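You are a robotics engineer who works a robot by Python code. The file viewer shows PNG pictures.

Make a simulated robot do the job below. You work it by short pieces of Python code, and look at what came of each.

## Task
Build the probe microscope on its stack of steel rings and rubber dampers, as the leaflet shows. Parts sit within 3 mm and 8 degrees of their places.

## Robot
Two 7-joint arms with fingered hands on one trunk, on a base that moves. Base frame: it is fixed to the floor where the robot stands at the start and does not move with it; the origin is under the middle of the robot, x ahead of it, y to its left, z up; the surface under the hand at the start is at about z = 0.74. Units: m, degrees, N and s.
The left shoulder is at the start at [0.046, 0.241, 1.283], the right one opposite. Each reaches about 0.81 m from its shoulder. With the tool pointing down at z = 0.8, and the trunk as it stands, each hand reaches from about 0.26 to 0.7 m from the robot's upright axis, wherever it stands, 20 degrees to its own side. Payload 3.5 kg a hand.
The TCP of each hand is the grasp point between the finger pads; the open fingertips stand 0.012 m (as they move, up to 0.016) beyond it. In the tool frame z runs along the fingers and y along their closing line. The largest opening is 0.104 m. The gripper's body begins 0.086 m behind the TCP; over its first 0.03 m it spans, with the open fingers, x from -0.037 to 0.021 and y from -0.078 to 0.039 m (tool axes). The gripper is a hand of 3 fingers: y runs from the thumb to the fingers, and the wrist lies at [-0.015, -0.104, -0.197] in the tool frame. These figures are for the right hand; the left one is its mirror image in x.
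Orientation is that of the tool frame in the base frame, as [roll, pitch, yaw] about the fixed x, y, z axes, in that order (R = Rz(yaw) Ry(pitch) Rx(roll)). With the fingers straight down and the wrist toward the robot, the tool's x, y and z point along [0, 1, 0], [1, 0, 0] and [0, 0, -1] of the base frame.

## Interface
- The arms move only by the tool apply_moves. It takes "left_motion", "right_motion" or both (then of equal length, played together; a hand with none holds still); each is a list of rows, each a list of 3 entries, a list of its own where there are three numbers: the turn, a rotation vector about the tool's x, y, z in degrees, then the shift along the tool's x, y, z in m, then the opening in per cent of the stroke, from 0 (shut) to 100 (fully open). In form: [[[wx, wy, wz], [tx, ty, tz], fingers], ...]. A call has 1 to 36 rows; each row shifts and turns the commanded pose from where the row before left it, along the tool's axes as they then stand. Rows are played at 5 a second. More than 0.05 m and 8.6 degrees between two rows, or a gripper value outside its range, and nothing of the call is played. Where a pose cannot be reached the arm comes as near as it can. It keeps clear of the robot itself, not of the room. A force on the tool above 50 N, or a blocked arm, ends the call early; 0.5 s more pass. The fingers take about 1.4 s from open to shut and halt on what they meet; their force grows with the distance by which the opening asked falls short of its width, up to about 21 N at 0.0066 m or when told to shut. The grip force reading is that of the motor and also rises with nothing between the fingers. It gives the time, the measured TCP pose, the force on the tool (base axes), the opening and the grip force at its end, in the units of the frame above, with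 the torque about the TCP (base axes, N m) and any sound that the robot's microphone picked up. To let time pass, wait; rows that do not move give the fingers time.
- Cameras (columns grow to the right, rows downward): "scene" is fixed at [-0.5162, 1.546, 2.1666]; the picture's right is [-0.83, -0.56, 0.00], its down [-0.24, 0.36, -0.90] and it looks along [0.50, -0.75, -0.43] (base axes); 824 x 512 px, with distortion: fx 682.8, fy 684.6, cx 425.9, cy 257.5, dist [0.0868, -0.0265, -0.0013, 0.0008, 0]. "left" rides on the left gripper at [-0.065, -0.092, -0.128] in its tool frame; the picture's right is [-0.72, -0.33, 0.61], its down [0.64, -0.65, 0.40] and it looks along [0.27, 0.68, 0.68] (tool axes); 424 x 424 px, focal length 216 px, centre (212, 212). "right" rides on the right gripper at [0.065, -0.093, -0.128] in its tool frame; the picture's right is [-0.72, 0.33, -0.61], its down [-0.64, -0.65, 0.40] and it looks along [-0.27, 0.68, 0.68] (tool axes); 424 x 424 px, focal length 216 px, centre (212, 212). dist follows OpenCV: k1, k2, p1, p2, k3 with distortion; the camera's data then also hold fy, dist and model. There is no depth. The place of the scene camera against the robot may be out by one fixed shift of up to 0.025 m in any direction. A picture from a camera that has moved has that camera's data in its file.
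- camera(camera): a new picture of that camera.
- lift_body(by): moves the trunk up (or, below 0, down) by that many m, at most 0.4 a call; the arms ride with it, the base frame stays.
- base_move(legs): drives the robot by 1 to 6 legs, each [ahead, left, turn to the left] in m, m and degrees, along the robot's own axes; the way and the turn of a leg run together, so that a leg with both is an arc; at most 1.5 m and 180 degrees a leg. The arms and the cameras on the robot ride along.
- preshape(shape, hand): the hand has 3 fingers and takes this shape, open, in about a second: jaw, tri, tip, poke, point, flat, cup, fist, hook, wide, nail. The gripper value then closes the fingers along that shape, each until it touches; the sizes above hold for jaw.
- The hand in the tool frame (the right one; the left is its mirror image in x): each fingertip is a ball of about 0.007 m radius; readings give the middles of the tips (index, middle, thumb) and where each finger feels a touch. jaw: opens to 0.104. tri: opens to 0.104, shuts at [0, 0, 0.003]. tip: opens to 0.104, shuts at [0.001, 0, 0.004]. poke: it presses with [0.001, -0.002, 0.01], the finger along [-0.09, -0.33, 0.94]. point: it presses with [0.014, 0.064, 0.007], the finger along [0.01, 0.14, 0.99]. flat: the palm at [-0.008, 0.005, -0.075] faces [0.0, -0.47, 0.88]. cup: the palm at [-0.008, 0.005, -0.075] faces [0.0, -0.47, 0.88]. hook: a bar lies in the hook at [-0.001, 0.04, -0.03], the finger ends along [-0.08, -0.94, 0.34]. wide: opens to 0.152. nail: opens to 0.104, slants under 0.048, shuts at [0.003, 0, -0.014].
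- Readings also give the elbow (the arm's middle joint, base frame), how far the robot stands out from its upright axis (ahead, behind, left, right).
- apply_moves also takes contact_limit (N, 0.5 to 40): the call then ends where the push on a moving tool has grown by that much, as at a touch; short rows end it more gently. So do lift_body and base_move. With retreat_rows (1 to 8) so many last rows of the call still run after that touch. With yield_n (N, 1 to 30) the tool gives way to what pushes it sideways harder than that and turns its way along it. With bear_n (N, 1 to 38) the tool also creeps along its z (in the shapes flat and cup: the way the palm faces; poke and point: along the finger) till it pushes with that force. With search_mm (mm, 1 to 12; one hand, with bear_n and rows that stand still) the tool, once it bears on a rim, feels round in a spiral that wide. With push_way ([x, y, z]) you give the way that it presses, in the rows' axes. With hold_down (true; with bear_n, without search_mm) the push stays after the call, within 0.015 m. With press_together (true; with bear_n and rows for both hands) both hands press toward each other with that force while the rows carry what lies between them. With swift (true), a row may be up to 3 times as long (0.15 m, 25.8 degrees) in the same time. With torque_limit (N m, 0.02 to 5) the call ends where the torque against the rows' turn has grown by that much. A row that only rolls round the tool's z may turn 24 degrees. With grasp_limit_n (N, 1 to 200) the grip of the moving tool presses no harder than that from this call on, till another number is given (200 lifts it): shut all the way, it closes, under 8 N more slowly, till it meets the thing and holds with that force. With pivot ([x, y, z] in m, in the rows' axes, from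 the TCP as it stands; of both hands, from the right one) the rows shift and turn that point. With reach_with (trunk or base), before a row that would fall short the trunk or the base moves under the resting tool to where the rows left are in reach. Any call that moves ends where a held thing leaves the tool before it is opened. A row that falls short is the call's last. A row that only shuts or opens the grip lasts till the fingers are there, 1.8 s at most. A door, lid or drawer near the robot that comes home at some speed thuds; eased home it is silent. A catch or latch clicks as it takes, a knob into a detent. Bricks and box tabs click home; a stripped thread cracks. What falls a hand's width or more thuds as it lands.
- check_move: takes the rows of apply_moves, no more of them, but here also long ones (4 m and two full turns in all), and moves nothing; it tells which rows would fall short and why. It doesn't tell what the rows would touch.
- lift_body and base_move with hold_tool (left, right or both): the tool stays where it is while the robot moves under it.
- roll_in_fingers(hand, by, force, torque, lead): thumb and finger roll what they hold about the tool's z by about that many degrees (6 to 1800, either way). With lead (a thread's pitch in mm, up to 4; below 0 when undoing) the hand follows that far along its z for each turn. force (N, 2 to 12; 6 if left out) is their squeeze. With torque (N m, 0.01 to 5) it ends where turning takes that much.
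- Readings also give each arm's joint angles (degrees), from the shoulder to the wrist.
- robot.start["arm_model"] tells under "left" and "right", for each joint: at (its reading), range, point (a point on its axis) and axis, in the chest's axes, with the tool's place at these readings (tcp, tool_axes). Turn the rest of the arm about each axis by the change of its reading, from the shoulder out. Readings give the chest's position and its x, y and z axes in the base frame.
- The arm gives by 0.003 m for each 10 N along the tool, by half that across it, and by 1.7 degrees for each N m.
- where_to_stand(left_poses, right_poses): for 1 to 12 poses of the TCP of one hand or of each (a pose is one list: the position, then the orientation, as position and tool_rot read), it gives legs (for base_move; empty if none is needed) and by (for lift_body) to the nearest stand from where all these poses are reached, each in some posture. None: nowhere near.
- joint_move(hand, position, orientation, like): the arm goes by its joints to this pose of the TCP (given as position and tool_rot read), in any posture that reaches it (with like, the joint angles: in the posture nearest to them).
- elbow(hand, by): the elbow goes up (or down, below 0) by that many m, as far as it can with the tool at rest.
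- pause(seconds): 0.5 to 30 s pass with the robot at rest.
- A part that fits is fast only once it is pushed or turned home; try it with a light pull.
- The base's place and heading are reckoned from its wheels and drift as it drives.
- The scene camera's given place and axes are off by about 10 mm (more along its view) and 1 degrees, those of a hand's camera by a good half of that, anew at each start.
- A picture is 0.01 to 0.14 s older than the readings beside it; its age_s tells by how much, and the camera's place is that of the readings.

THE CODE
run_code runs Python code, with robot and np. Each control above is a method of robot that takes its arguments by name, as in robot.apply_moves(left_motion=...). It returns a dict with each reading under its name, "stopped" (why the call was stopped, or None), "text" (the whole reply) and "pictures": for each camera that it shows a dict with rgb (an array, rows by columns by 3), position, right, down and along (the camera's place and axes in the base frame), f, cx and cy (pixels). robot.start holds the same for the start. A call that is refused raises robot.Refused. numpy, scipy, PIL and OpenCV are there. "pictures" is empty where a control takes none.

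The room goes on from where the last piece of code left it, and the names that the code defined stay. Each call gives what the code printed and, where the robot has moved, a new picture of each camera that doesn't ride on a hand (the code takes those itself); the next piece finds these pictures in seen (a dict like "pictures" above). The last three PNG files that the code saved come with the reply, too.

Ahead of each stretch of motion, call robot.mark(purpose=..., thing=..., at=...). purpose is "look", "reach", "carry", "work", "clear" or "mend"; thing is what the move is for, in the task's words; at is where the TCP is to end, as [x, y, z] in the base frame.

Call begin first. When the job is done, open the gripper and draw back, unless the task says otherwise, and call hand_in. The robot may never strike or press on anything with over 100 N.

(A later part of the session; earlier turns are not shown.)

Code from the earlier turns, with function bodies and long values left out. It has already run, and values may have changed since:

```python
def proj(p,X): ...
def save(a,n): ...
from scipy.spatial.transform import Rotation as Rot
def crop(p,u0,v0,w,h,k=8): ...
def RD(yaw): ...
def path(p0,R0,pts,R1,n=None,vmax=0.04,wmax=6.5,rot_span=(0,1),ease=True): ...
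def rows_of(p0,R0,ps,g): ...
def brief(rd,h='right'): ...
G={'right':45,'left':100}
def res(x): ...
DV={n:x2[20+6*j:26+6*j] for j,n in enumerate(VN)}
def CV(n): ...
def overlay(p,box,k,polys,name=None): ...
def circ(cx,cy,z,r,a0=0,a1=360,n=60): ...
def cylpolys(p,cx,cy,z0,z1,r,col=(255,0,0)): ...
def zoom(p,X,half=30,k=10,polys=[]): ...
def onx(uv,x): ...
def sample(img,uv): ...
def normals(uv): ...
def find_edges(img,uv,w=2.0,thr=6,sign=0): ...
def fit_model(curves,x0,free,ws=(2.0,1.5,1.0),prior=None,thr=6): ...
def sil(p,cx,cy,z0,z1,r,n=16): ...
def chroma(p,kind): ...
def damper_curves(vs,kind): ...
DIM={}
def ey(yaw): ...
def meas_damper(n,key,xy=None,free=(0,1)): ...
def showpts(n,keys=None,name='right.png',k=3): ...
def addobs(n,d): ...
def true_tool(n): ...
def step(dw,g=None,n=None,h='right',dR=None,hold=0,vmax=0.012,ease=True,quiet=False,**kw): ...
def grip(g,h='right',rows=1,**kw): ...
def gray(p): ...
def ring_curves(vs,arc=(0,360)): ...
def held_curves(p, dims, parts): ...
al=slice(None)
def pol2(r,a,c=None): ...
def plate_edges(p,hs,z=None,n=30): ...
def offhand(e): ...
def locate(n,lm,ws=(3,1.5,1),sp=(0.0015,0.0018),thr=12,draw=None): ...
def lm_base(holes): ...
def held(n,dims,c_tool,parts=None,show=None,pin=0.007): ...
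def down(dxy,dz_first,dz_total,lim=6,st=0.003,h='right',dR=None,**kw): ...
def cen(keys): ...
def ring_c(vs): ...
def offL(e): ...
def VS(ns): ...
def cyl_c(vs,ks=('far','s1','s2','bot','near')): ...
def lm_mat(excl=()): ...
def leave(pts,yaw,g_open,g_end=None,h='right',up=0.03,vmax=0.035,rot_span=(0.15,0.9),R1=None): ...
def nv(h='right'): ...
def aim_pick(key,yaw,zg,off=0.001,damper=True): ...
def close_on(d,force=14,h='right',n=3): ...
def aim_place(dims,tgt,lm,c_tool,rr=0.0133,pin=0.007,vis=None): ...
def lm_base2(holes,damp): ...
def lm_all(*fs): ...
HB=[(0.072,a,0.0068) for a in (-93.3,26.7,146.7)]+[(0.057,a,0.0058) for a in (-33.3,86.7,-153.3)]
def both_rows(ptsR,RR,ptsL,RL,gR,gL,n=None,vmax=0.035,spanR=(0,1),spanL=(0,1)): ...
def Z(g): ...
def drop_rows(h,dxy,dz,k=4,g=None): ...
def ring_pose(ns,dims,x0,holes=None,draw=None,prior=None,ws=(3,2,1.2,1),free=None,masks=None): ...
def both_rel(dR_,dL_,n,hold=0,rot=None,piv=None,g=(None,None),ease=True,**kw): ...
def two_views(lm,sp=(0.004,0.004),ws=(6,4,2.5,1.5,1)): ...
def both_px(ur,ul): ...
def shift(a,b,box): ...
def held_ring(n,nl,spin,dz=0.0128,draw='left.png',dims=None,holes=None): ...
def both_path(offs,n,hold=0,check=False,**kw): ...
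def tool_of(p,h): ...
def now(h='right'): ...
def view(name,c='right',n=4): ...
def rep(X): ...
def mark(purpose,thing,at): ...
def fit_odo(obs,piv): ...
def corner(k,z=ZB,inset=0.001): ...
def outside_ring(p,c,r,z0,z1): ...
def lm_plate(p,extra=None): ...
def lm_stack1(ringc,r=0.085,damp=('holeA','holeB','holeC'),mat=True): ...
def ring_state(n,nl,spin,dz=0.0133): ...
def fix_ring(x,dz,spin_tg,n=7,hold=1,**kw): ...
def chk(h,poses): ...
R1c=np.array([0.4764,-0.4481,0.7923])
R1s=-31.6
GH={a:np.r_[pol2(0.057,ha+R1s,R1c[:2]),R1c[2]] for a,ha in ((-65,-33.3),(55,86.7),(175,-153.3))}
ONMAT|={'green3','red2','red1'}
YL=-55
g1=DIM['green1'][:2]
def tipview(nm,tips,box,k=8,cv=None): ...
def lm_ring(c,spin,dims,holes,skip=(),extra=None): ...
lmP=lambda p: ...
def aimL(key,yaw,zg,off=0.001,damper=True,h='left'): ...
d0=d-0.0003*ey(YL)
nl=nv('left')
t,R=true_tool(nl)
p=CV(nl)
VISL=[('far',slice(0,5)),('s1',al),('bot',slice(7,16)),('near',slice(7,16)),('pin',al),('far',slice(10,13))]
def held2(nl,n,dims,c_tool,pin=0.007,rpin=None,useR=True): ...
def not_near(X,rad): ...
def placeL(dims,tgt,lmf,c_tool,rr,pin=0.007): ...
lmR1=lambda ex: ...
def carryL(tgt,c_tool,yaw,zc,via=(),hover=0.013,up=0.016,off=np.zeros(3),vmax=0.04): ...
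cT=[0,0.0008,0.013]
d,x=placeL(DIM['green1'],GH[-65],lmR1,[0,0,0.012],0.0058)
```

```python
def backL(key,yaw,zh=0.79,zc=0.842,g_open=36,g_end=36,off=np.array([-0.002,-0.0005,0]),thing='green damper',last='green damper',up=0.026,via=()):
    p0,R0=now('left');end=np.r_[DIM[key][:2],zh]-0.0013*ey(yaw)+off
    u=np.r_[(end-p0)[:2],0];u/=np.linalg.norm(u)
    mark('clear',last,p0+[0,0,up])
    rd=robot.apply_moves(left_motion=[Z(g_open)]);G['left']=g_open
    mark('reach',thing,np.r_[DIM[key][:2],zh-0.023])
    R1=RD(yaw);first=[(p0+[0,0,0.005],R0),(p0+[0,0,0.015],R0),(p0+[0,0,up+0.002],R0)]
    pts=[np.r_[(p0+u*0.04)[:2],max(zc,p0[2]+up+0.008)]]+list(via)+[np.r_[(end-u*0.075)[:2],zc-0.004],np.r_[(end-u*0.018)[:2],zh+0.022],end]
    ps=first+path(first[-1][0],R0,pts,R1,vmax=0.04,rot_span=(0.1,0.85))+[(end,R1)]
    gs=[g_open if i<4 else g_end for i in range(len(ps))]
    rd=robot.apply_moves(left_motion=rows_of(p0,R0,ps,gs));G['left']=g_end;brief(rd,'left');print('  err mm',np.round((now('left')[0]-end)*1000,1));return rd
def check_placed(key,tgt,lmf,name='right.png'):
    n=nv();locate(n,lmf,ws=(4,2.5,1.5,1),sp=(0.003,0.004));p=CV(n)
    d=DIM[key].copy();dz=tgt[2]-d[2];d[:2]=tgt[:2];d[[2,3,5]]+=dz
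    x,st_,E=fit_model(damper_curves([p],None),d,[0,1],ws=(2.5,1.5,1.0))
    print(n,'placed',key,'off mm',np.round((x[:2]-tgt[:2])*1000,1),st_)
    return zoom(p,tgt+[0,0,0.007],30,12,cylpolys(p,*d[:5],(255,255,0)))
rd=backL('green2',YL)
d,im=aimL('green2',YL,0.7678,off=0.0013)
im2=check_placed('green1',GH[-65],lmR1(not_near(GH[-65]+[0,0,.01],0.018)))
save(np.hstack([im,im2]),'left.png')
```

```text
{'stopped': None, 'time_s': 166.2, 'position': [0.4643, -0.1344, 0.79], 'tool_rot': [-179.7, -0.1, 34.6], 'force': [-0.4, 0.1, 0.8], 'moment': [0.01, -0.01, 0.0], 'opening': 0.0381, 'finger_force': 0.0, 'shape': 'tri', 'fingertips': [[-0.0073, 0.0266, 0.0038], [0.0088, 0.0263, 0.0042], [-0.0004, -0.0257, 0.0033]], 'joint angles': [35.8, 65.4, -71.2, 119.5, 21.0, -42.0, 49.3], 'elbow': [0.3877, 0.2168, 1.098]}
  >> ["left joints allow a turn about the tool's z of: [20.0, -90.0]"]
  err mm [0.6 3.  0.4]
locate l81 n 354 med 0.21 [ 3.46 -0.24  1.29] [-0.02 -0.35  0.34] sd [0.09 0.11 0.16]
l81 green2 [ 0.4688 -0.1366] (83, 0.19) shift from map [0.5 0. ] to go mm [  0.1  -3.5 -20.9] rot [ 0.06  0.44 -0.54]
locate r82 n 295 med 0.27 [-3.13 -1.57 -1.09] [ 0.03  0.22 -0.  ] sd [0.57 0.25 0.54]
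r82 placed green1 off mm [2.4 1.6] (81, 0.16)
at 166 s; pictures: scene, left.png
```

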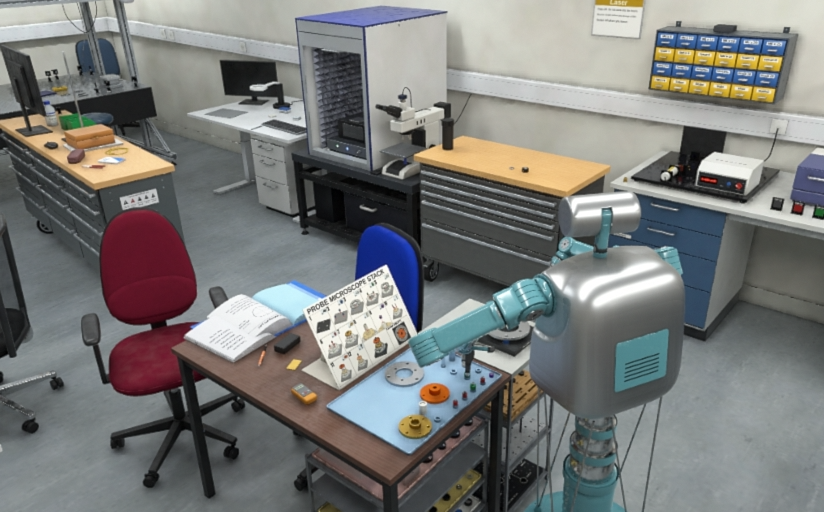

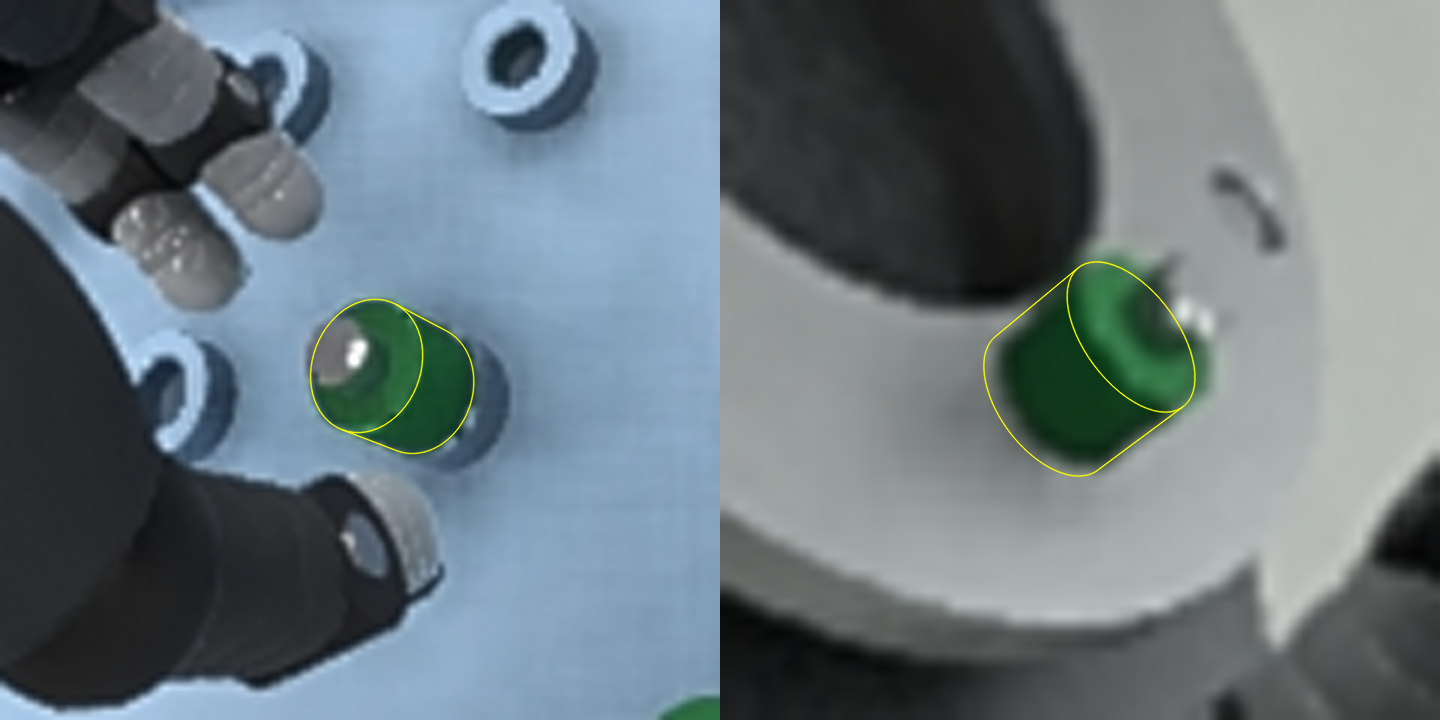

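```python
def pickL(key,d,force=14):
    rd=close_on(d,force,h='left')
    nl=nv('left');ONMAT.discard(key);locate(nl,lm_all(lm_mat(),lmP),ws=(3,2,1.2,1),sp=(0.003,0.004))
    t,R=true_tool(nl);c=R.T@(np.r_[DIM[key][:3]]-t);print('bottom in tool',np.round(c,4))
    ok=rd['stopped'] is None and abs(rd['left_finger_force']-force)<3 and abs(rd['left_opening']-(2*DIM[key][4]-0.005))<0.004 and np.linalg.norm(rd['left_force'])<5
    return ok,c
ok,c=pickL('green2',d)
if ok:
    cT=[0,0.0003,c[2]-0.0005]
    mark('carry','green damper',GH[55]+[0,0,0.013])
    rd=carryL(GH[55],cT,YL,0.838,off=np.array([-0.001,0.0,0]))
    d,x=placeL(DIM['green2'],GH[55],lmR1,cT,0.0058)
```

```text
{'stopped': None, 'time_s': 168.7, 'position': [0.4658, -0.1386, 0.7682], 'tool_rot': [-179.7, -0.2, 34.6], 'force': [-0.6, -0.3, -0.8], 'mean force': [0.05, -0.26, 0.05], 'moment': [0.0, -0.02, 0.02], 'opening': 0.0132, 'finger_force': 13.9, 'shape': 'tri', 'fingertips': [[-0.0086, 0.014, 0.0039], [0.008, 0.012, 0.0042], [-0.0016, -0.0141, 0.0029]], 'touch': [[-0.0054, 0.0092, 0.0045], [0.0047, 0.0083, 0.0036], [-0.0006, -0.0097, 0.0035]], 'joint angles': [34.3, 62.7, -71.4, 115.6, 18.9, -40.3, 49.4], 'elbow': [0.3862, 0.2053, 1.0846]}
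  >> ["left joints allow a turn about the tool's z of: [20.0, -120.0]"]
  moved mm [ -0.5  -4.5 -20.8]
locate l83 n 289 med 0.21 [5.04 0.21 1.25] [-0.08 -0.39  0.26] sd [0.1  0.09 0.16]
bottom in tool [-0.001   0.      0.0146]
{'stopped': None, 'time_s': 172.0, 'position': [0.5082, -0.4025, 0.8188], 'tool_rot': [-179.9, -0.1, 35.0], 'force': [0.5, 0.8, -0.2], 'moment': [0.01, -0.04, 0.01], 'opening': 0.0124, 'finger_force': 13.9, 'shape': 'tri', 'fingertips': [[-0.0086, 0.014, 0.0039], [0.008, 0.012, 0.0042], [-0.0014, -0.013, 0.0021]], 'touch': [[-0.0071, 0.0089, 0.0046], [0.0059, 0.0083, 0.0043], [-0.0015, -0.0091, 0.0026]], 'joint angles': [58.5, 18.1, -72.4, 78.5, 31.8, -56.1, 39.2], 'elbow': [0.4225, -0.0349, 1.0486]}
  >> ["left joints allow a turn about the tool's z of: [70.0, -90.0]"]
  err mm [ 1.3 -0.5  0.2]
locate l85 n 234 med 0.25 [ 0.53 -1.82  3.28] [-1.2   0.18  0.19] sd [0.29 0.29 0.19]
locate r84 n 299 med 0.27 [-3.29 -1.51 -1.15] [ 0.02  0.2  -0.05] sd [0.56 0.27 0.57]
held bottom [ 0.5094 -0.4023  0.805 ] (49, 0.16) in tool [-0.0009 -0.0006  0.0135] tilt [ 1.8 -0.6] tip [ 0.5095 -0.4021  0.798 ]
held bottom [ 0.5096 -0.4025  0.8049] (86, 0.18) in tool [-0.0008 -0.0004  0.0136] tilt [ 1.2 -0.8] tip [ 0.5097 -0.4023  0.7979]
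l85 r84 tip to go mm [-0.7  1.  -5.6] (left only [-0.5  0.8 -5.7] ) bottom to go [ -0.6   1.1 -12.6]
at 172 s; pictures: scene, left.png
```

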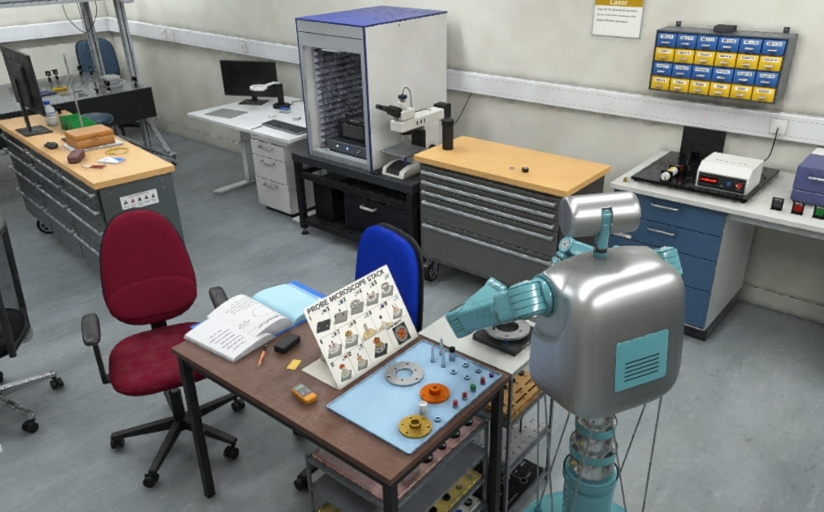

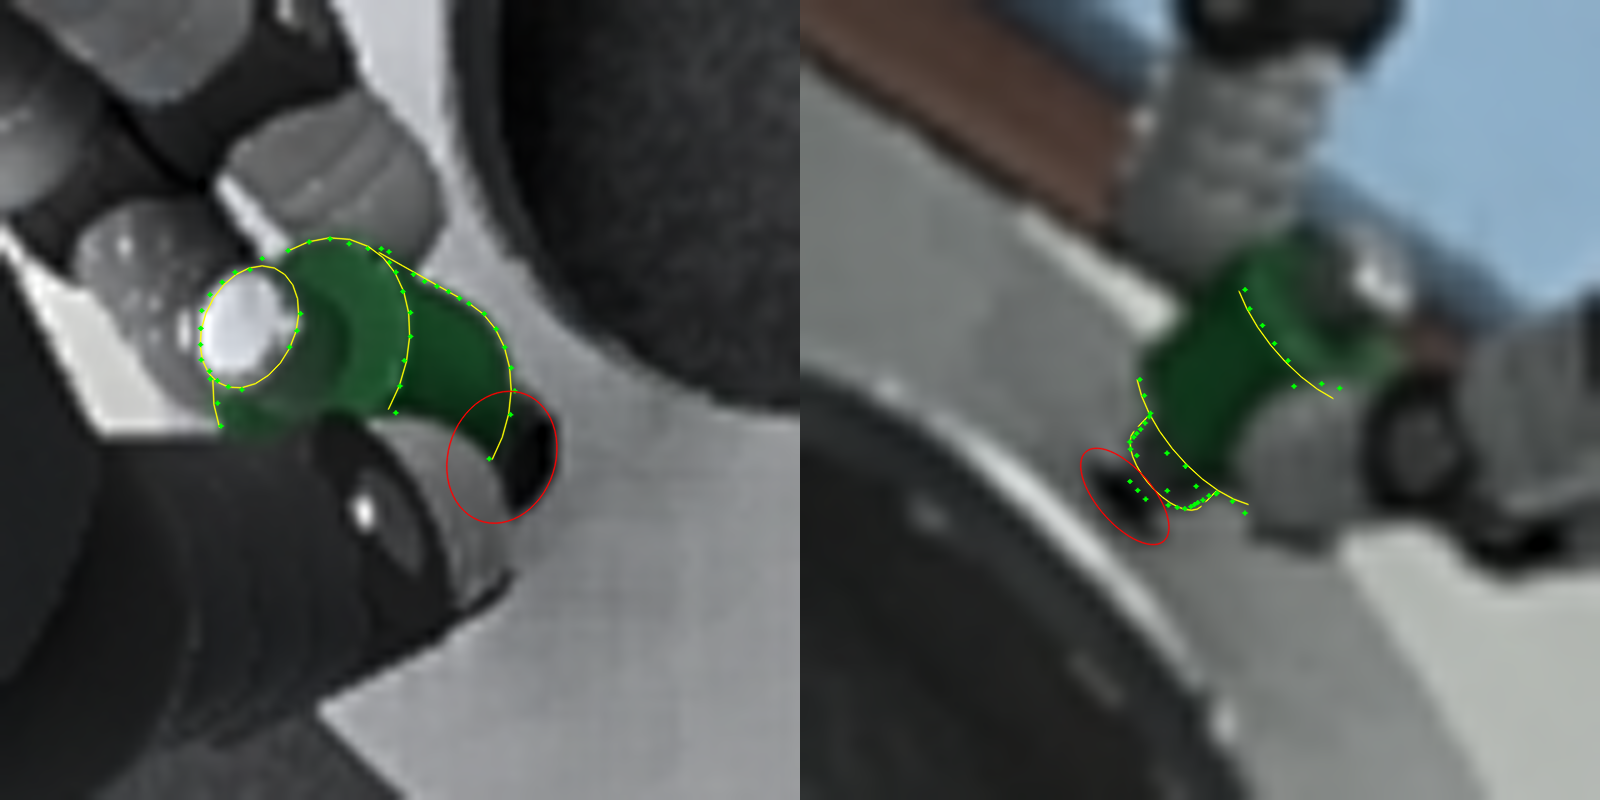

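```python
def seatL(d,x,tgt,lim=5,extra=0.003):
    t0=now('left')[0];togo=x[2]-tgt[2]
    rd=down(d[:2],min(0.003,-d[2]-0.002),togo+extra,lim=lim,h='left')
    mv=t0[2]-now('left')[0][2]
    ok=mv>togo-0.0028 and rd['left_force'][2]>0.8
    print('to go',round(togo*1000,1),'moved',round(mv*1000,1),'ok',ok);return ok
ok=seatL(np.array([-0.0005,0.0009,d[2]]),x,GH[55])
if ok:
    rd=backL('green3',YL,off=np.array([-0.002,-0.002,0]))
    d,im=aimL('green3',YL,0.7675,off=0.0013)
    im2=check_placed('green2',GH[55],lmR1(not_near(GH[55]+[0,0,.01],0.018)))
    save(np.hstack([im,im2]),'left.png')
else: placeL(DIM['green2'],GH[55],lmR1,cT,0.0058)
```

```text
{'stopped': "stopped in row 7 (left hand): the force on the tool changed by as much as was asked; the commanded pose now lies on the row's line, as far along as the tool got", 'time_s': 174.2, 'position': [0.5064, -0.3999, 0.8079], 'tool_rot': [180.0, -0.1, 35.0], 'force': [0.2, -0.3, 1.3], 'moment': [0.03, 0.0, -0.02], 'opening': 0.0118, 'finger_force': 14.0, 'shape': 'tri', 'fingertips': [[-0.009, 0.0115, 0.0044], [0.0086, 0.0106, 0.0047], [-0.0006, -0.0147, 0.0041]], 'touch': [[-0.0068, 0.0077, 0.0033], [0.005, 0.0081, 0.0061], [-0.0011, -0.0108, 0.0024]], 'joint angles': [57.4, 17.8, -72.6, 77.3, 30.8, -54.6, 39.2], 'elbow': [0.4181, -0.0347, 1.043]}
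  >> ["left joints allow a turn about the tool's z of: [70.0, -90.0]", "stopped in row 7 (left hand): the force on the tool changed by as much as was asked; the commanded pose now lies on the row's line, as far along as the tool got"]
  moved mm [  0.4   1.4 -11.6] at [ 0.5096 -0.4002  0.808 ]
to go 12.6 moved 11.6 ok True
{'stopped': None, 'time_s': 179.0, 'position': [0.4136, -0.0876, 0.788], 'tool_rot': [179.8, -0.1, 34.3], 'force': [-0.1, -0.4, 0.7], 'moment': [0.03, -0.01, 0.01], 'opening': 0.037, 'finger_force': 0.0, 'shape': 'tri', 'fingertips': [[-0.0092, 0.0259, 0.004], [0.0093, 0.0261, 0.0041], [-0.0011, -0.0264, 0.003]], 'joint angles': [24.4, 74.2, -70.4, 129.0, 5.5, -39.8, 61.0], 'elbow': [0.3652, 0.2481, 1.1235]}
  >> ["left joints allow a turn about the tool's z of: [20.0, -110.0]"]
  err mm [0.2 2.2 0.4]
locate l86 n 349 med 0.22 [4.81 0.02 1.38] [-0.17 -0.35  0.55] sd [0.16 0.13 0.18]
l86 green3 [ 0.4171 -0.087 ] (83, 0.17) shift from map [0.2 0.2] to go mm [ -1.1  -0.9 -21.3] rot [-0.39  0.18 -0.81]
locate r87 n 276 med 0.26 [-3.04 -1.67 -1.48] [ 0.07  0.14 -0.02] sd [0.59 0.27 0.57]
r87 placed green2 off mm [1.5 2.3] (86, 0.19)
at 179 s; pictures: scene, left.png
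```

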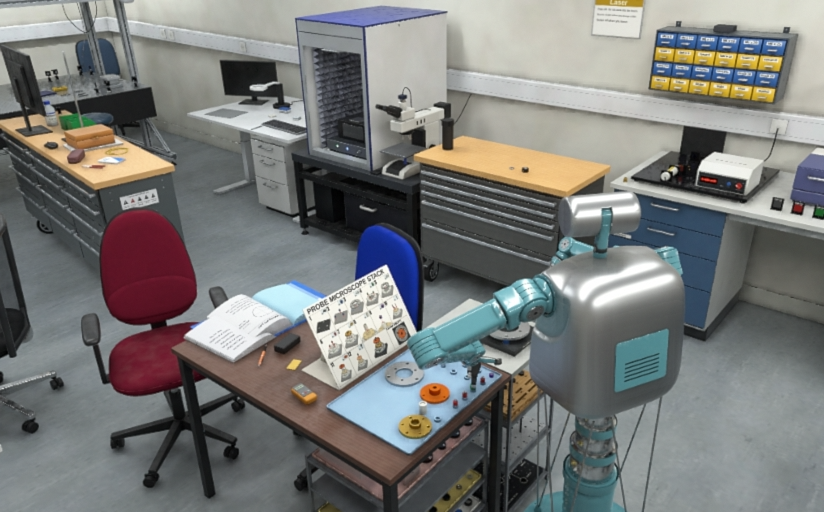

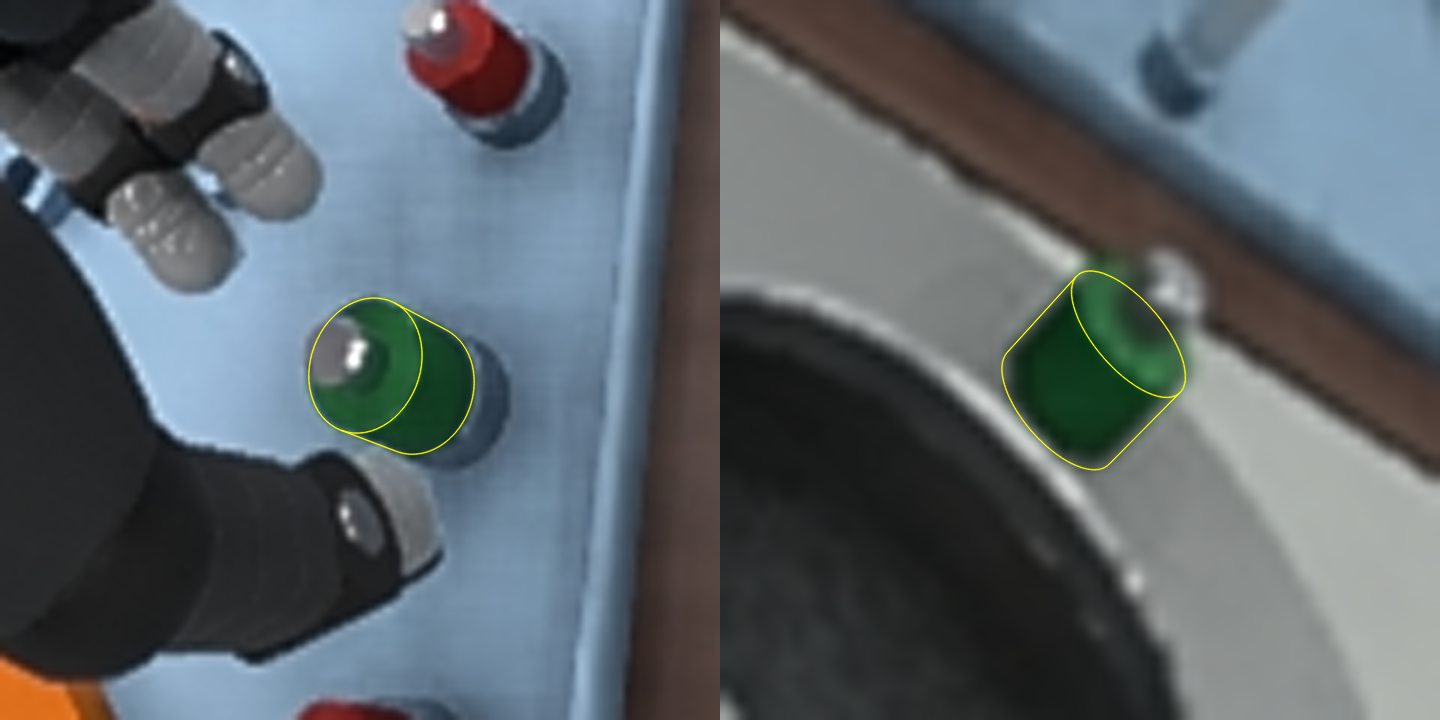

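```python
ok,c=pickL('green3',d)
if ok:
    cT=[0,0.0003,c[2]-0.0005]
    mark('carry','green damper',GH[175]+[0,0,0.013])
    rd=carryL(GH[175],cT,YL,0.838,off=np.array([-0.001,0.001,0]))
    d,x=placeL(DIM['green3'],GH[175],lmR1,cT,0.0058)
```

```text
{'stopped': None, 'time_s': 181.5, 'position': [0.413, -0.089, 0.7679], 'tool_rot': [179.9, -0.1, 34.5], 'force': [-0.4, 0.6, -0.1], 'mean force': [-0.02, -0.16, 0.13], 'moment': [0.0, -0.02, 0.0], 'opening': 0.0146, 'finger_force': 9.3, 'shape': 'tri', 'fingertips': [[-0.009, 0.0135, 0.0038], [0.0082, 0.0139, 0.0039], [-0.0002, -0.0142, 0.002]], 'touch': [[-0.0064, 0.0088, 0.0033], [0.0047, 0.0095, 0.003], [-0.0007, -0.0083, 0.0039]], 'joint angles': [22.7, 71.2, -70.6, 125.2, 2.8, -38.6, 61.8], 'elbow': [0.3629, 0.2446, 1.1104]}
  >> ["left joints allow a turn about the tool's z of: [20.0, -120.0]"]
  moved mm [ -0.5  -2.3 -24.3]
locate l88 n 279 med 0.24 [ 4.92 -0.46 -1.35] [-0.04 -0.41  0.52] sd [0.18 0.13 0.18]
bottom in tool [0.0001 0.0006 0.0134]
at 182 s; pictures: scene
```

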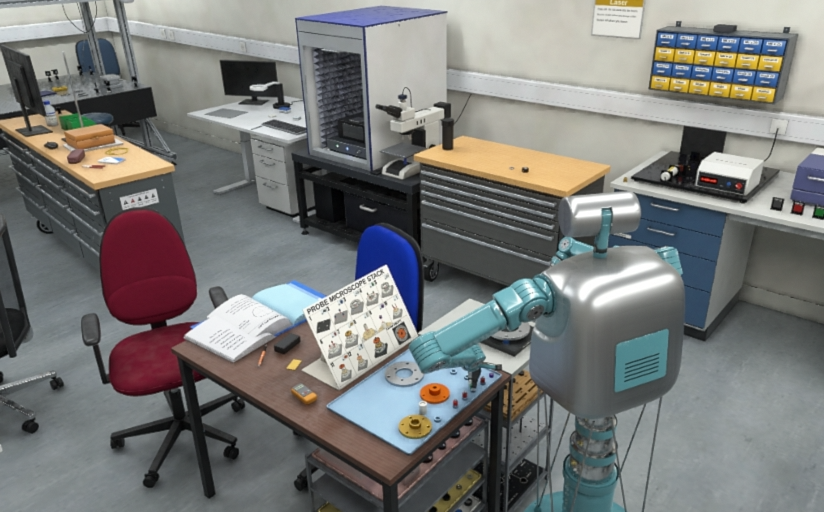

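```python
cT=[0,0.0003,c[2]-0.0005]
mark('carry','green damper',GH[175]+[0,0,0.013])
rd=carryL(GH[175],cT,YL,0.838,off=np.array([-0.001,0.001,0]))
d,x=placeL(DIM['green3'],GH[175],lmR1,cT,0.0058)
```

```text
{'stopped': None, 'time_s': 185.2, 'position': [0.4175, -0.4424, 0.8196], 'tool_rot': [-179.7, -0.1, 34.9], 'force': [-0.4, 0.4, -0.2], 'moment': [-0.03, -0.03, 0.0], 'opening': 0.0132, 'finger_force': 14.0, 'shape': 'tri', 'fingertips': [[-0.0088, 0.0117, 0.0043], [0.0094, 0.0138, 0.004], [0.0001, -0.0126, 0.0032]], 'touch': [[-0.0054, 0.0094, 0.0038], [0.0065, 0.0102, 0.0039], [-0.0004, -0.0076, 0.0024]], 'joint angles': [54.2, 9.0, -73.2, 83.6, 21.1, -66.2, 48.4], 'elbow': [0.3889, -0.0703, 1.0263]}
  >> ["left joints allow a turn about the tool's z of: [90.0, -70.0]"]
  err mm [-0.7  0.5  3.3]
locate l90 n 143 med 0.2 [ -1.78 -11.49  14.22] [-3.56  2.15  1.46] sd [0.32 0.51 0.41]
locate r89 n 255 med 0.23 [-3.31 -1.91 -0.68] [-0.03  0.26  0.01] sd [0.57 0.28 0.55]
held bottom [ 0.4177 -0.4394  0.8047] (50, 0.16) in tool [ 0.0004 -0.0006  0.0115] tilt [ 3.3 -1.8] tip [ 0.4179 -0.439   0.7977]
held bottom [ 0.4193 -0.4403  0.8029] (80, 0.24) in tool [0.0012 0.001  0.0134] tilt [ 2.6 -1. ] tip [ 0.4194 -0.44    0.7959]
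l90 r89 tip to go mm [ 0.2 -3.2 -3.6] (left only [ 1.7 -4.2 -5.4] ) bottom to go [  0.3  -2.9 -10.6]
at 185 s; pictures: scene, left.png
```

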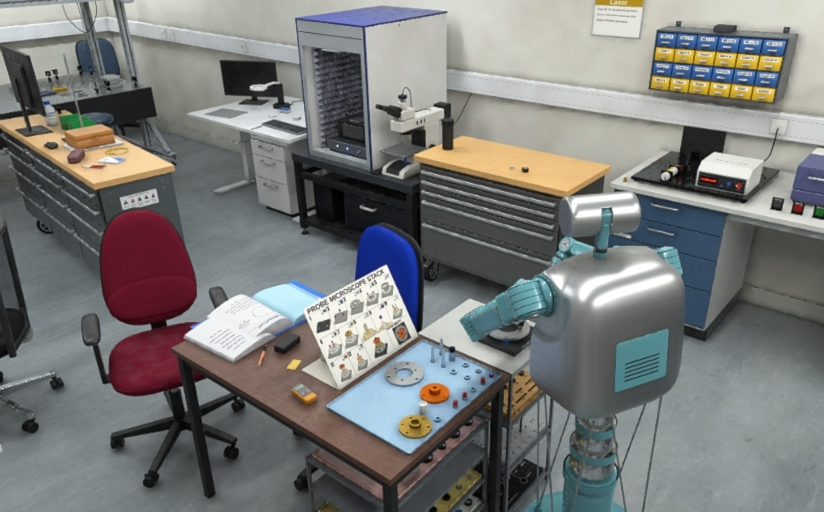

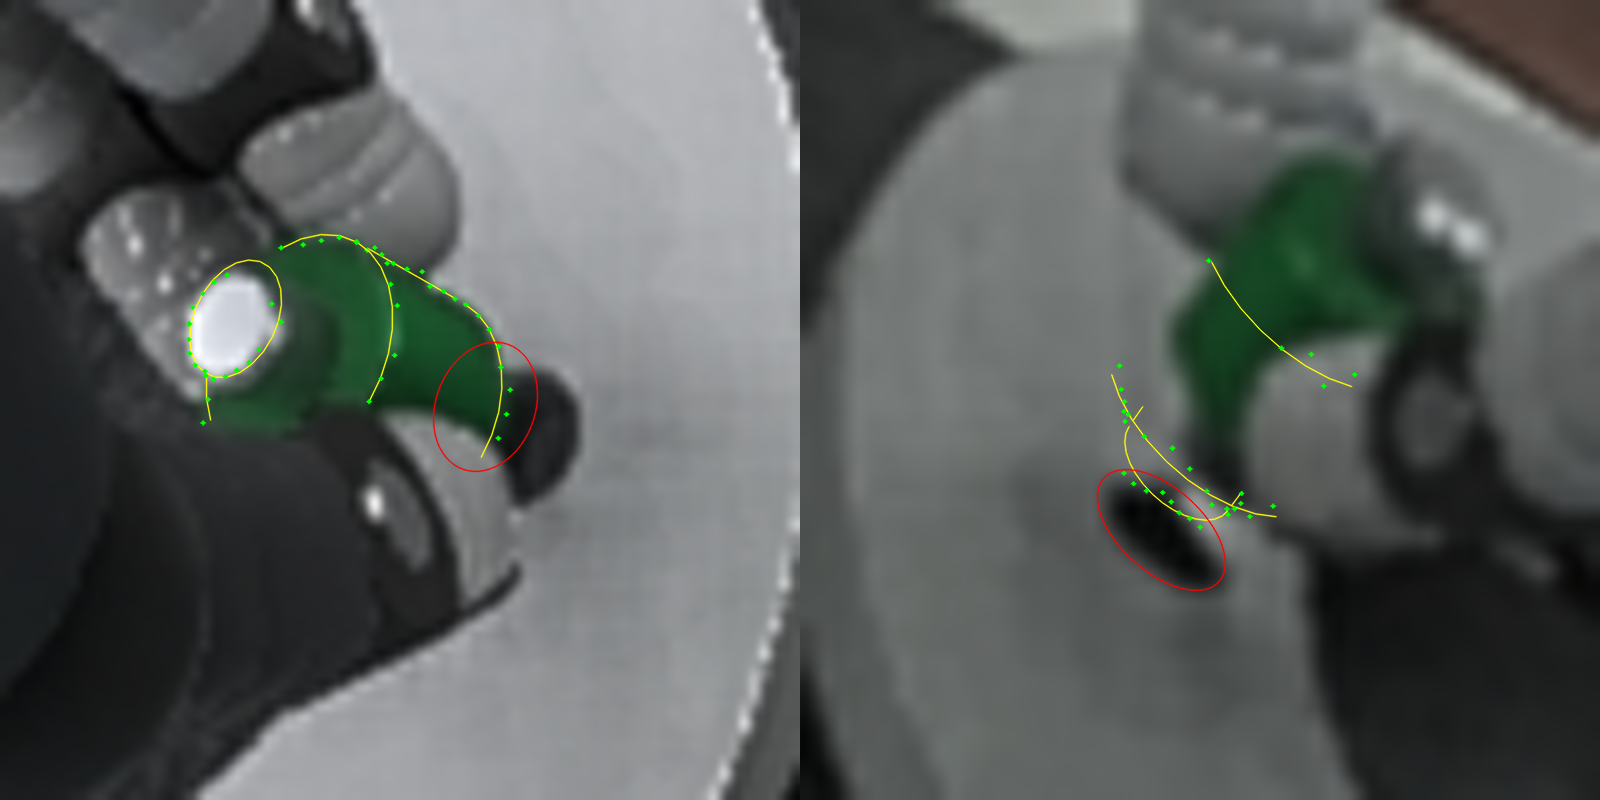

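```python
def relocate(k,lm,first=None,draw=None,sp=(0.002,0.003)):
    DV.pop(k,None)
    if first is not None: locate(k,first,ws=(7,5,3,2),sp=sp)
    return locate(k,lm,ws=(2.5,1.5,1),sp=sp,draw=draw)
t0=now('left')[0]
relocate('l90',lmR1(not_near(t0+[0,0,0.004],0.019)),lmP,'right.png')
print(true_tool('l90')[0],t0)
def placeL2(nl,n,dims,tgt,c_tool,rr,pin=0.007):
    x1,tip1,_=held2(nl,n,dims,c_tool,pin,useR=False)
    x,tip,pols=held2(nl,n,dims,c_tool,pin)
    d=tgt-tip;print(nl,n,'tip to go mm',np.round(d*1000,1),'(left only',np.round((tgt-tip1)*1000,1),') bottom to go',np.round((tgt-x[:3])*1000,1))
    pl,pr=CV(nl),CV(n)
    save(np.hstack([zoom(pl,x[:3],40,10,pols['l']+[(proj(pl,circ(*tgt,rr)),(255,0,0))]),zoom(pr,x[:3],25,16,pols['r']+[(proj(pr,circ(*tgt,rr)),(255,0,0))])]),'left.png')
    return d,x
d,x=placeL2('l90','r89',DIM['green3'],GH[175],cT,0.0058)
```

```text
locate l90 n 88 med 0.09 [1.4  2.58 1.99] [-0.   0.   0.2] sd [0.38 0.65 0.37]
locate l90 n 187 med 0.16 [3.48 3.05 0.85] [ 0.17 -0.56  0.18] sd [0.3  0.35 0.27]
[ 0.4208761  -0.44271094  0.81973839] [ 0.41768843 -0.44147356  0.82154102]
held bottom [ 0.4206 -0.442   0.8084] (49, 0.17) in tool [ 0.0003 -0.0007  0.0113] tilt [4.9 2.7] tip [ 0.4203 -0.4414  0.8014]
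held bottom [ 0.422  -0.4428  0.8071] (79, 0.2) in tool [0.001  0.0008 0.0126] tilt [3.6 2.2] tip [ 0.4217 -0.4423  0.8001]
l90 r89 tip to go mm [-2.1 -0.9 -7.8] (left only [-0.7 -1.9 -9.1] ) bottom to go [ -2.4  -0.5 -14.8]
at 185 s; pictures: right.png, left.png
```

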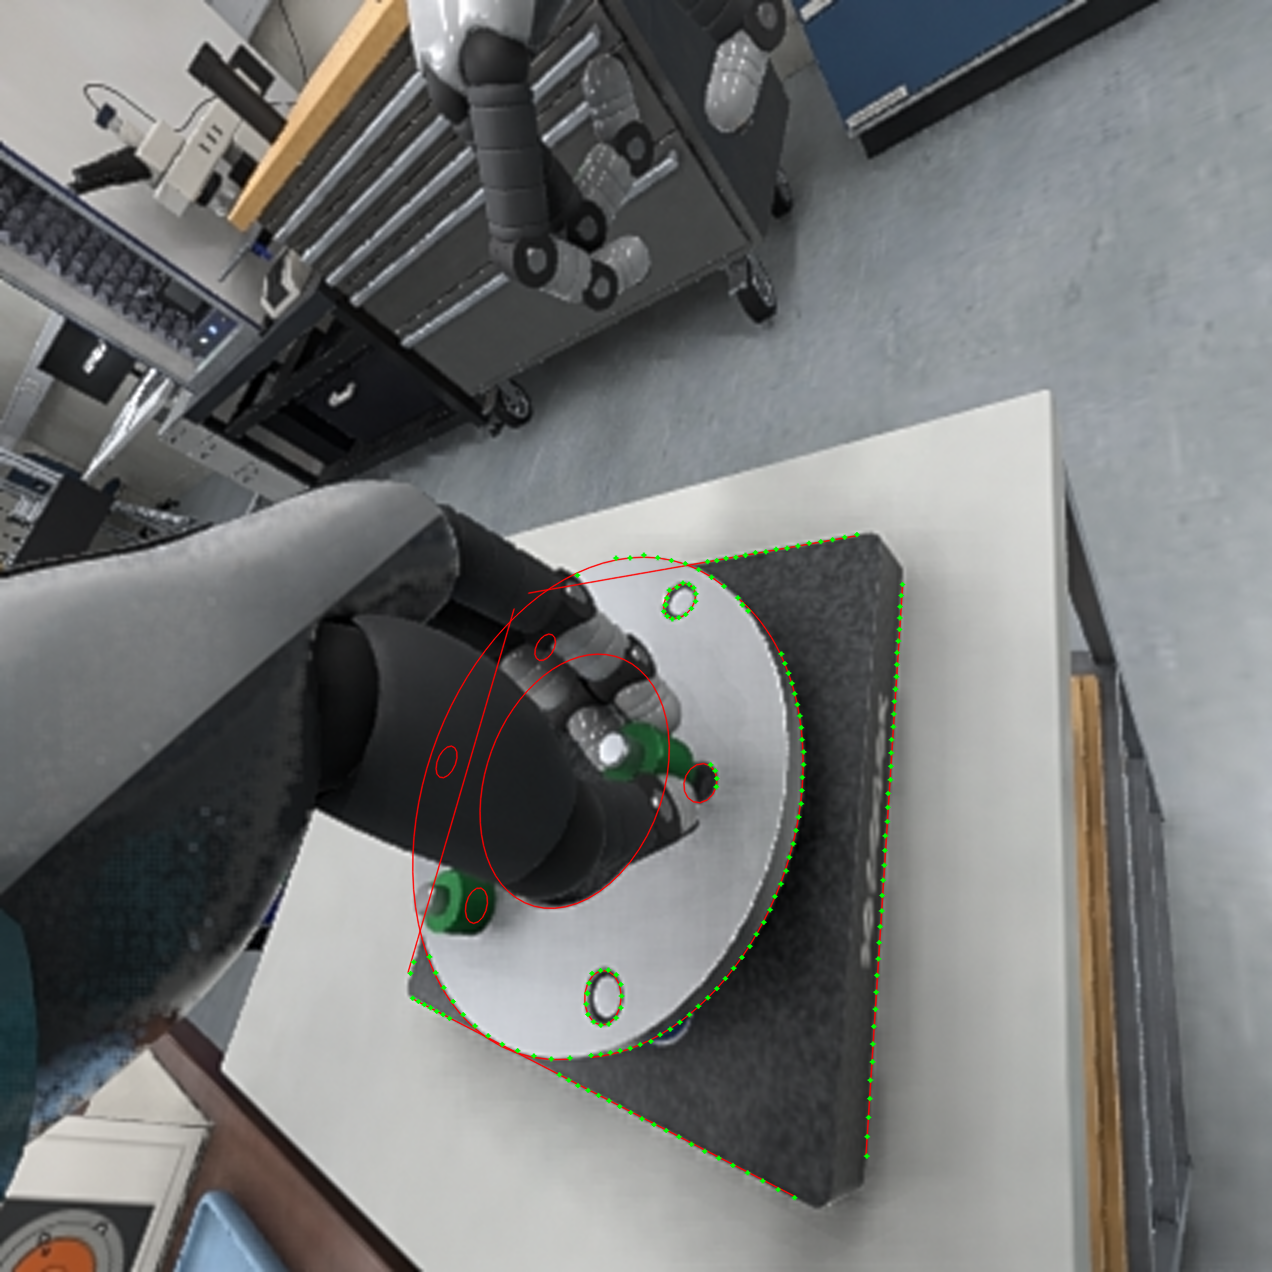

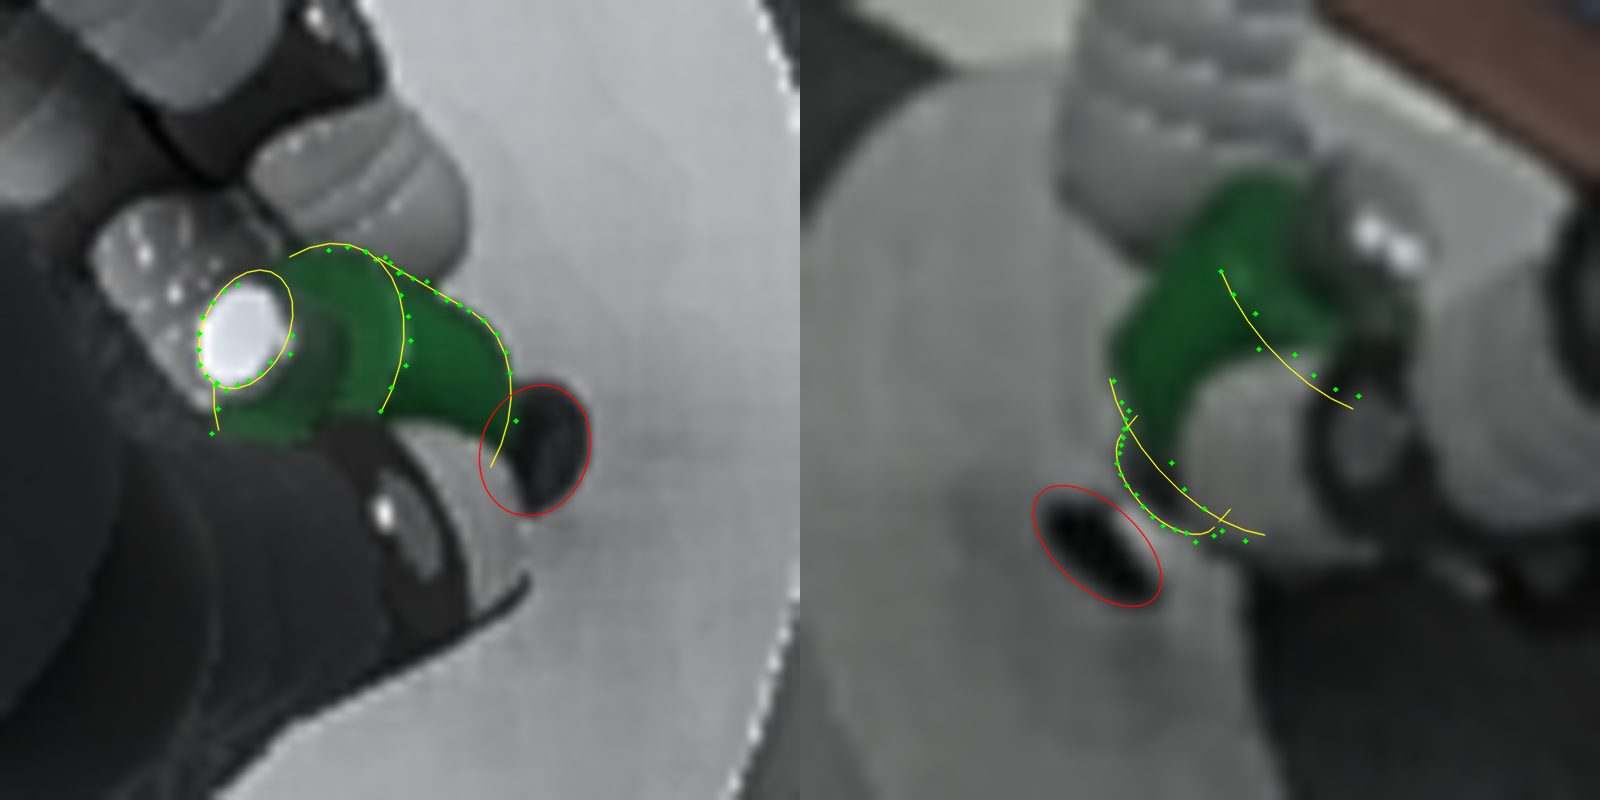

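```python
ok=seatL(np.array([-0.0019,-0.0009,d[2]]),x,GH[175])
n=nv();nl=nv('left');t0=now('left')[0]
for k in (nl,n): relocate(k,lmR1(not_near(t0+[0,0,0.004],0.019)),lmP)
d,x=placeL2(nl,n,DIM['green3'],GH[175],cT,0.0058)
save(np.hstack([crop(CV('l90'),110,0,170,130,6)]),'right.png')
```

```text
{'stopped': "stopped in row 7 (left hand): the force on the tool changed by as much as was asked; the commanded pose now lies on the row's line, as far along as the tool got", 'time_s': 187.3, 'position': [0.416, -0.4438, 0.806], 'tool_rot': [-179.8, -0.1, 34.9], 'force': [0.3, 1.2, 2.3], 'moment': [-0.01, -0.03, -0.01], 'opening': 0.0134, 'finger_force': 14.0, 'shape': 'tri', 'fingertips': [[-0.0084, 0.0124, 0.0029], [0.0094, 0.0138, 0.004], [0.0001, -0.0126, 0.0032]], 'touch': [[-0.0055, 0.0096, 0.0029], [0.0062, 0.0099, 0.0037], [0.0002, -0.0078, 0.003]], 'joint angles': [52.9, 8.2, -73.6, 81.3, 19.6, -64.1, 48.5], 'elbow': [0.3858, -0.0737, 1.0223]}
  >> ["left joints allow a turn about the tool's z of: [90.0, -80.0]", "stopped in row 7 (left hand): the force on the tool changed by as much as was asked; the commanded pose now lies on the row's line, as far along as the tool got"]
  moved mm [ -0.3  -2.1 -15.7] at [ 0.4174 -0.4436  0.8058]
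to go 14.8 moved 15.7 ok True
locate l92 n 84 med 0.1 [-0.05  1.01  0.53] [-0.07 -0.01  0.07] sd [0.4  0.68 0.39]
locate l92 n 169 med 0.16 [ 1.98  1.63 -0.61] [ 0.13 -0.62 -0.01] sd [0.31 0.34 0.26]
locate r91 n 76 med 0.12 [-2.53 -3.39 -1.91] [-0.08 -0.01  0.04] sd [0.76 0.49 1.47]
locate r91 n 239 med 0.2 [-4.08 -1.83 -1.8 ] [ 0.12  0.33 -0.09] sd [0.6  0.25 0.54]
held bottom [ 0.4195 -0.444   0.7931] (51, 0.16) in tool [0.0011 0.0003 0.0123] tilt [3.4 2.5] tip [ 0.4192 -0.4436  0.7861]
held bottom [ 0.4206 -0.4446  0.7929] (81, 0.29) in tool [0.0015 0.0014 0.0126] tilt [ 0.2 -0.5] tip [ 0.4206 -0.4446  0.7859]
l92 r91 tip to go mm [-1.   1.4  6.4] (left only [0.4 0.3 6.2] ) bottom to go [-1.   1.4 -0.6]
at 187 s; pictures: scene, left.png, right.png
```

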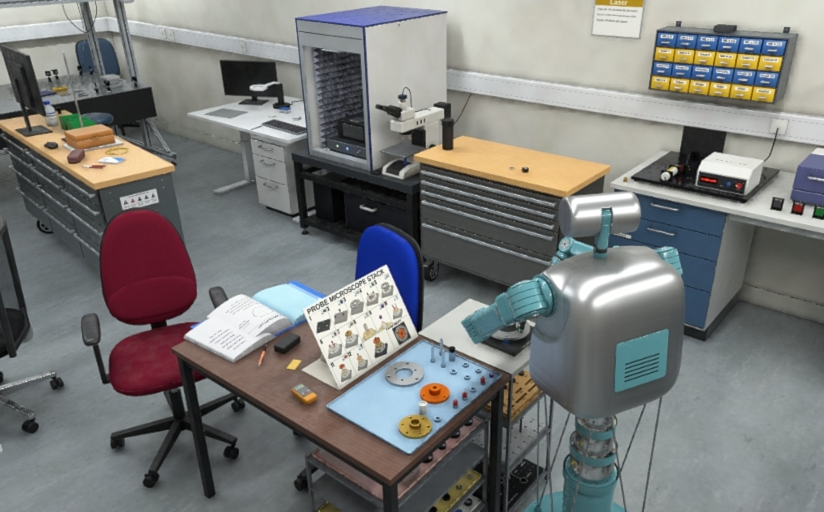

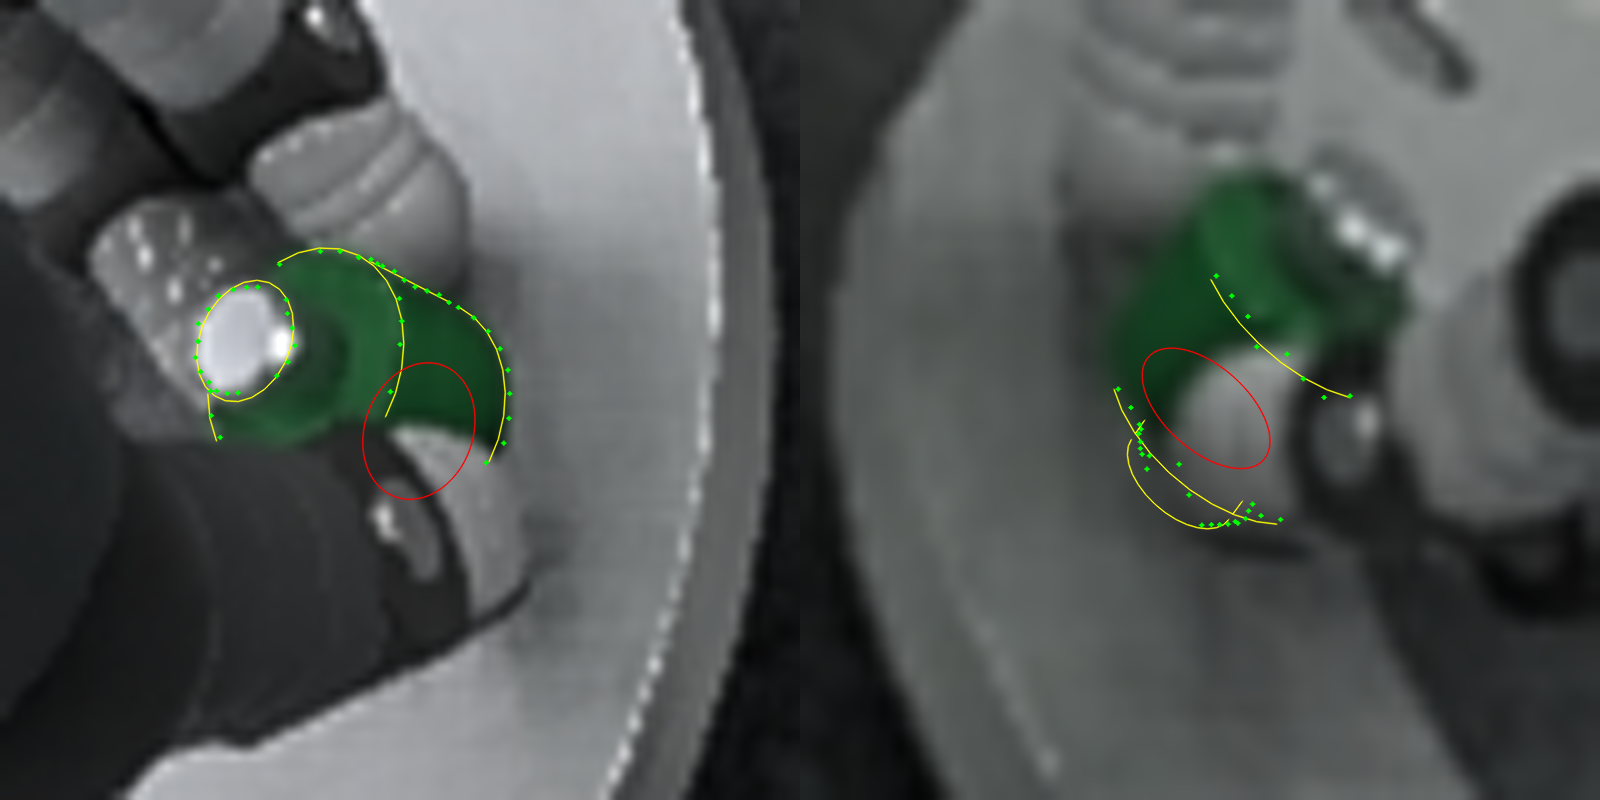

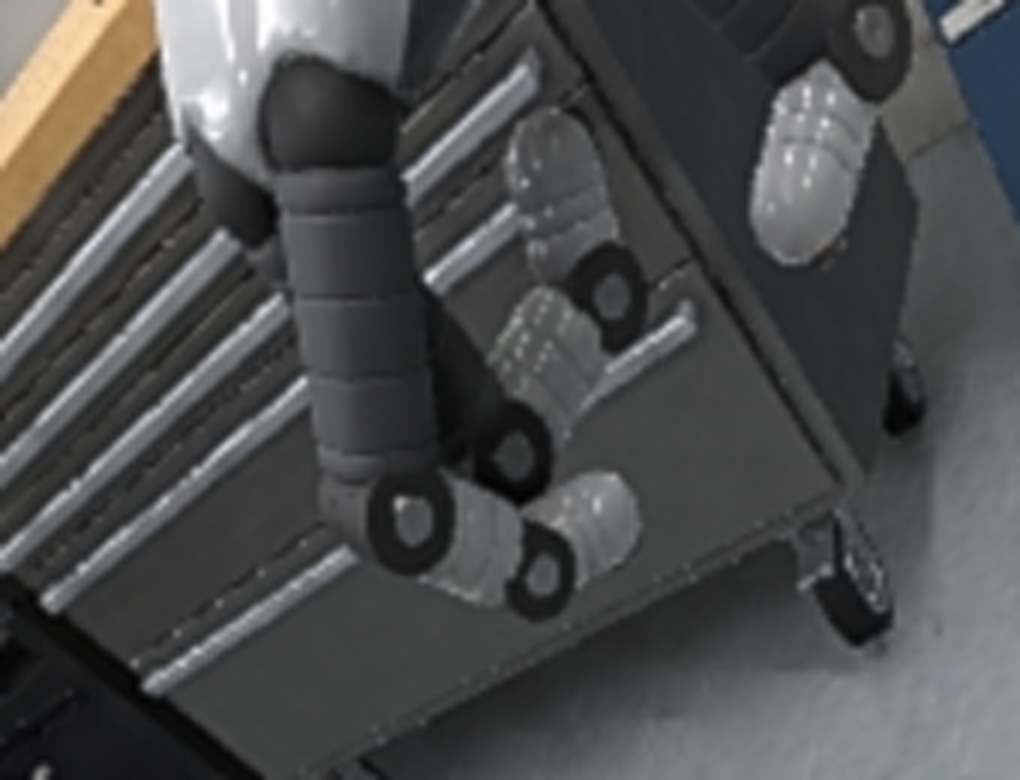

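```python
tR,RR=true_tool('r89')
ims=[];BX={}
for k in ('l90','l85','l78'):
    p=CV(k);uv=proj(p,tR+RR@np.array([0,0.03,-0.04]));print(k,uv,np.round(RR.T@(p['position']-tR),3))
    u0=int(np.clip(uv[0]-55,0,424-110));v0=int(np.clip(uv[1]-55,0,424-110));BX[k]=(u0,v0)
    pol=[(proj(p,tR+RR@np.array(q)),(255,0,0)) for q in ([0.0012,0.0304,-0.014],[-0.0094,-0.0046,-0.0472],[0.001,-0.0314,-0.0146])]
    ims.append(overlay(p,(u0,v0,110,110),6,pol))
print(BX);save(np.hstack(ims),'right.png')
```

```text
l90 [191.65994918  62.08759196] [ 0.213  0.128 -0.113]
l85 [284.38865695 -37.75638805] [ 0.169  0.213 -0.109]
l78 [267.72911183  41.25250375] [ 0.116  0.126 -0.108]
{'l90': (136, 7), 'l85': (229, 0), 'l78': (212, 0)}
at 187 s; pictures: right.png
```

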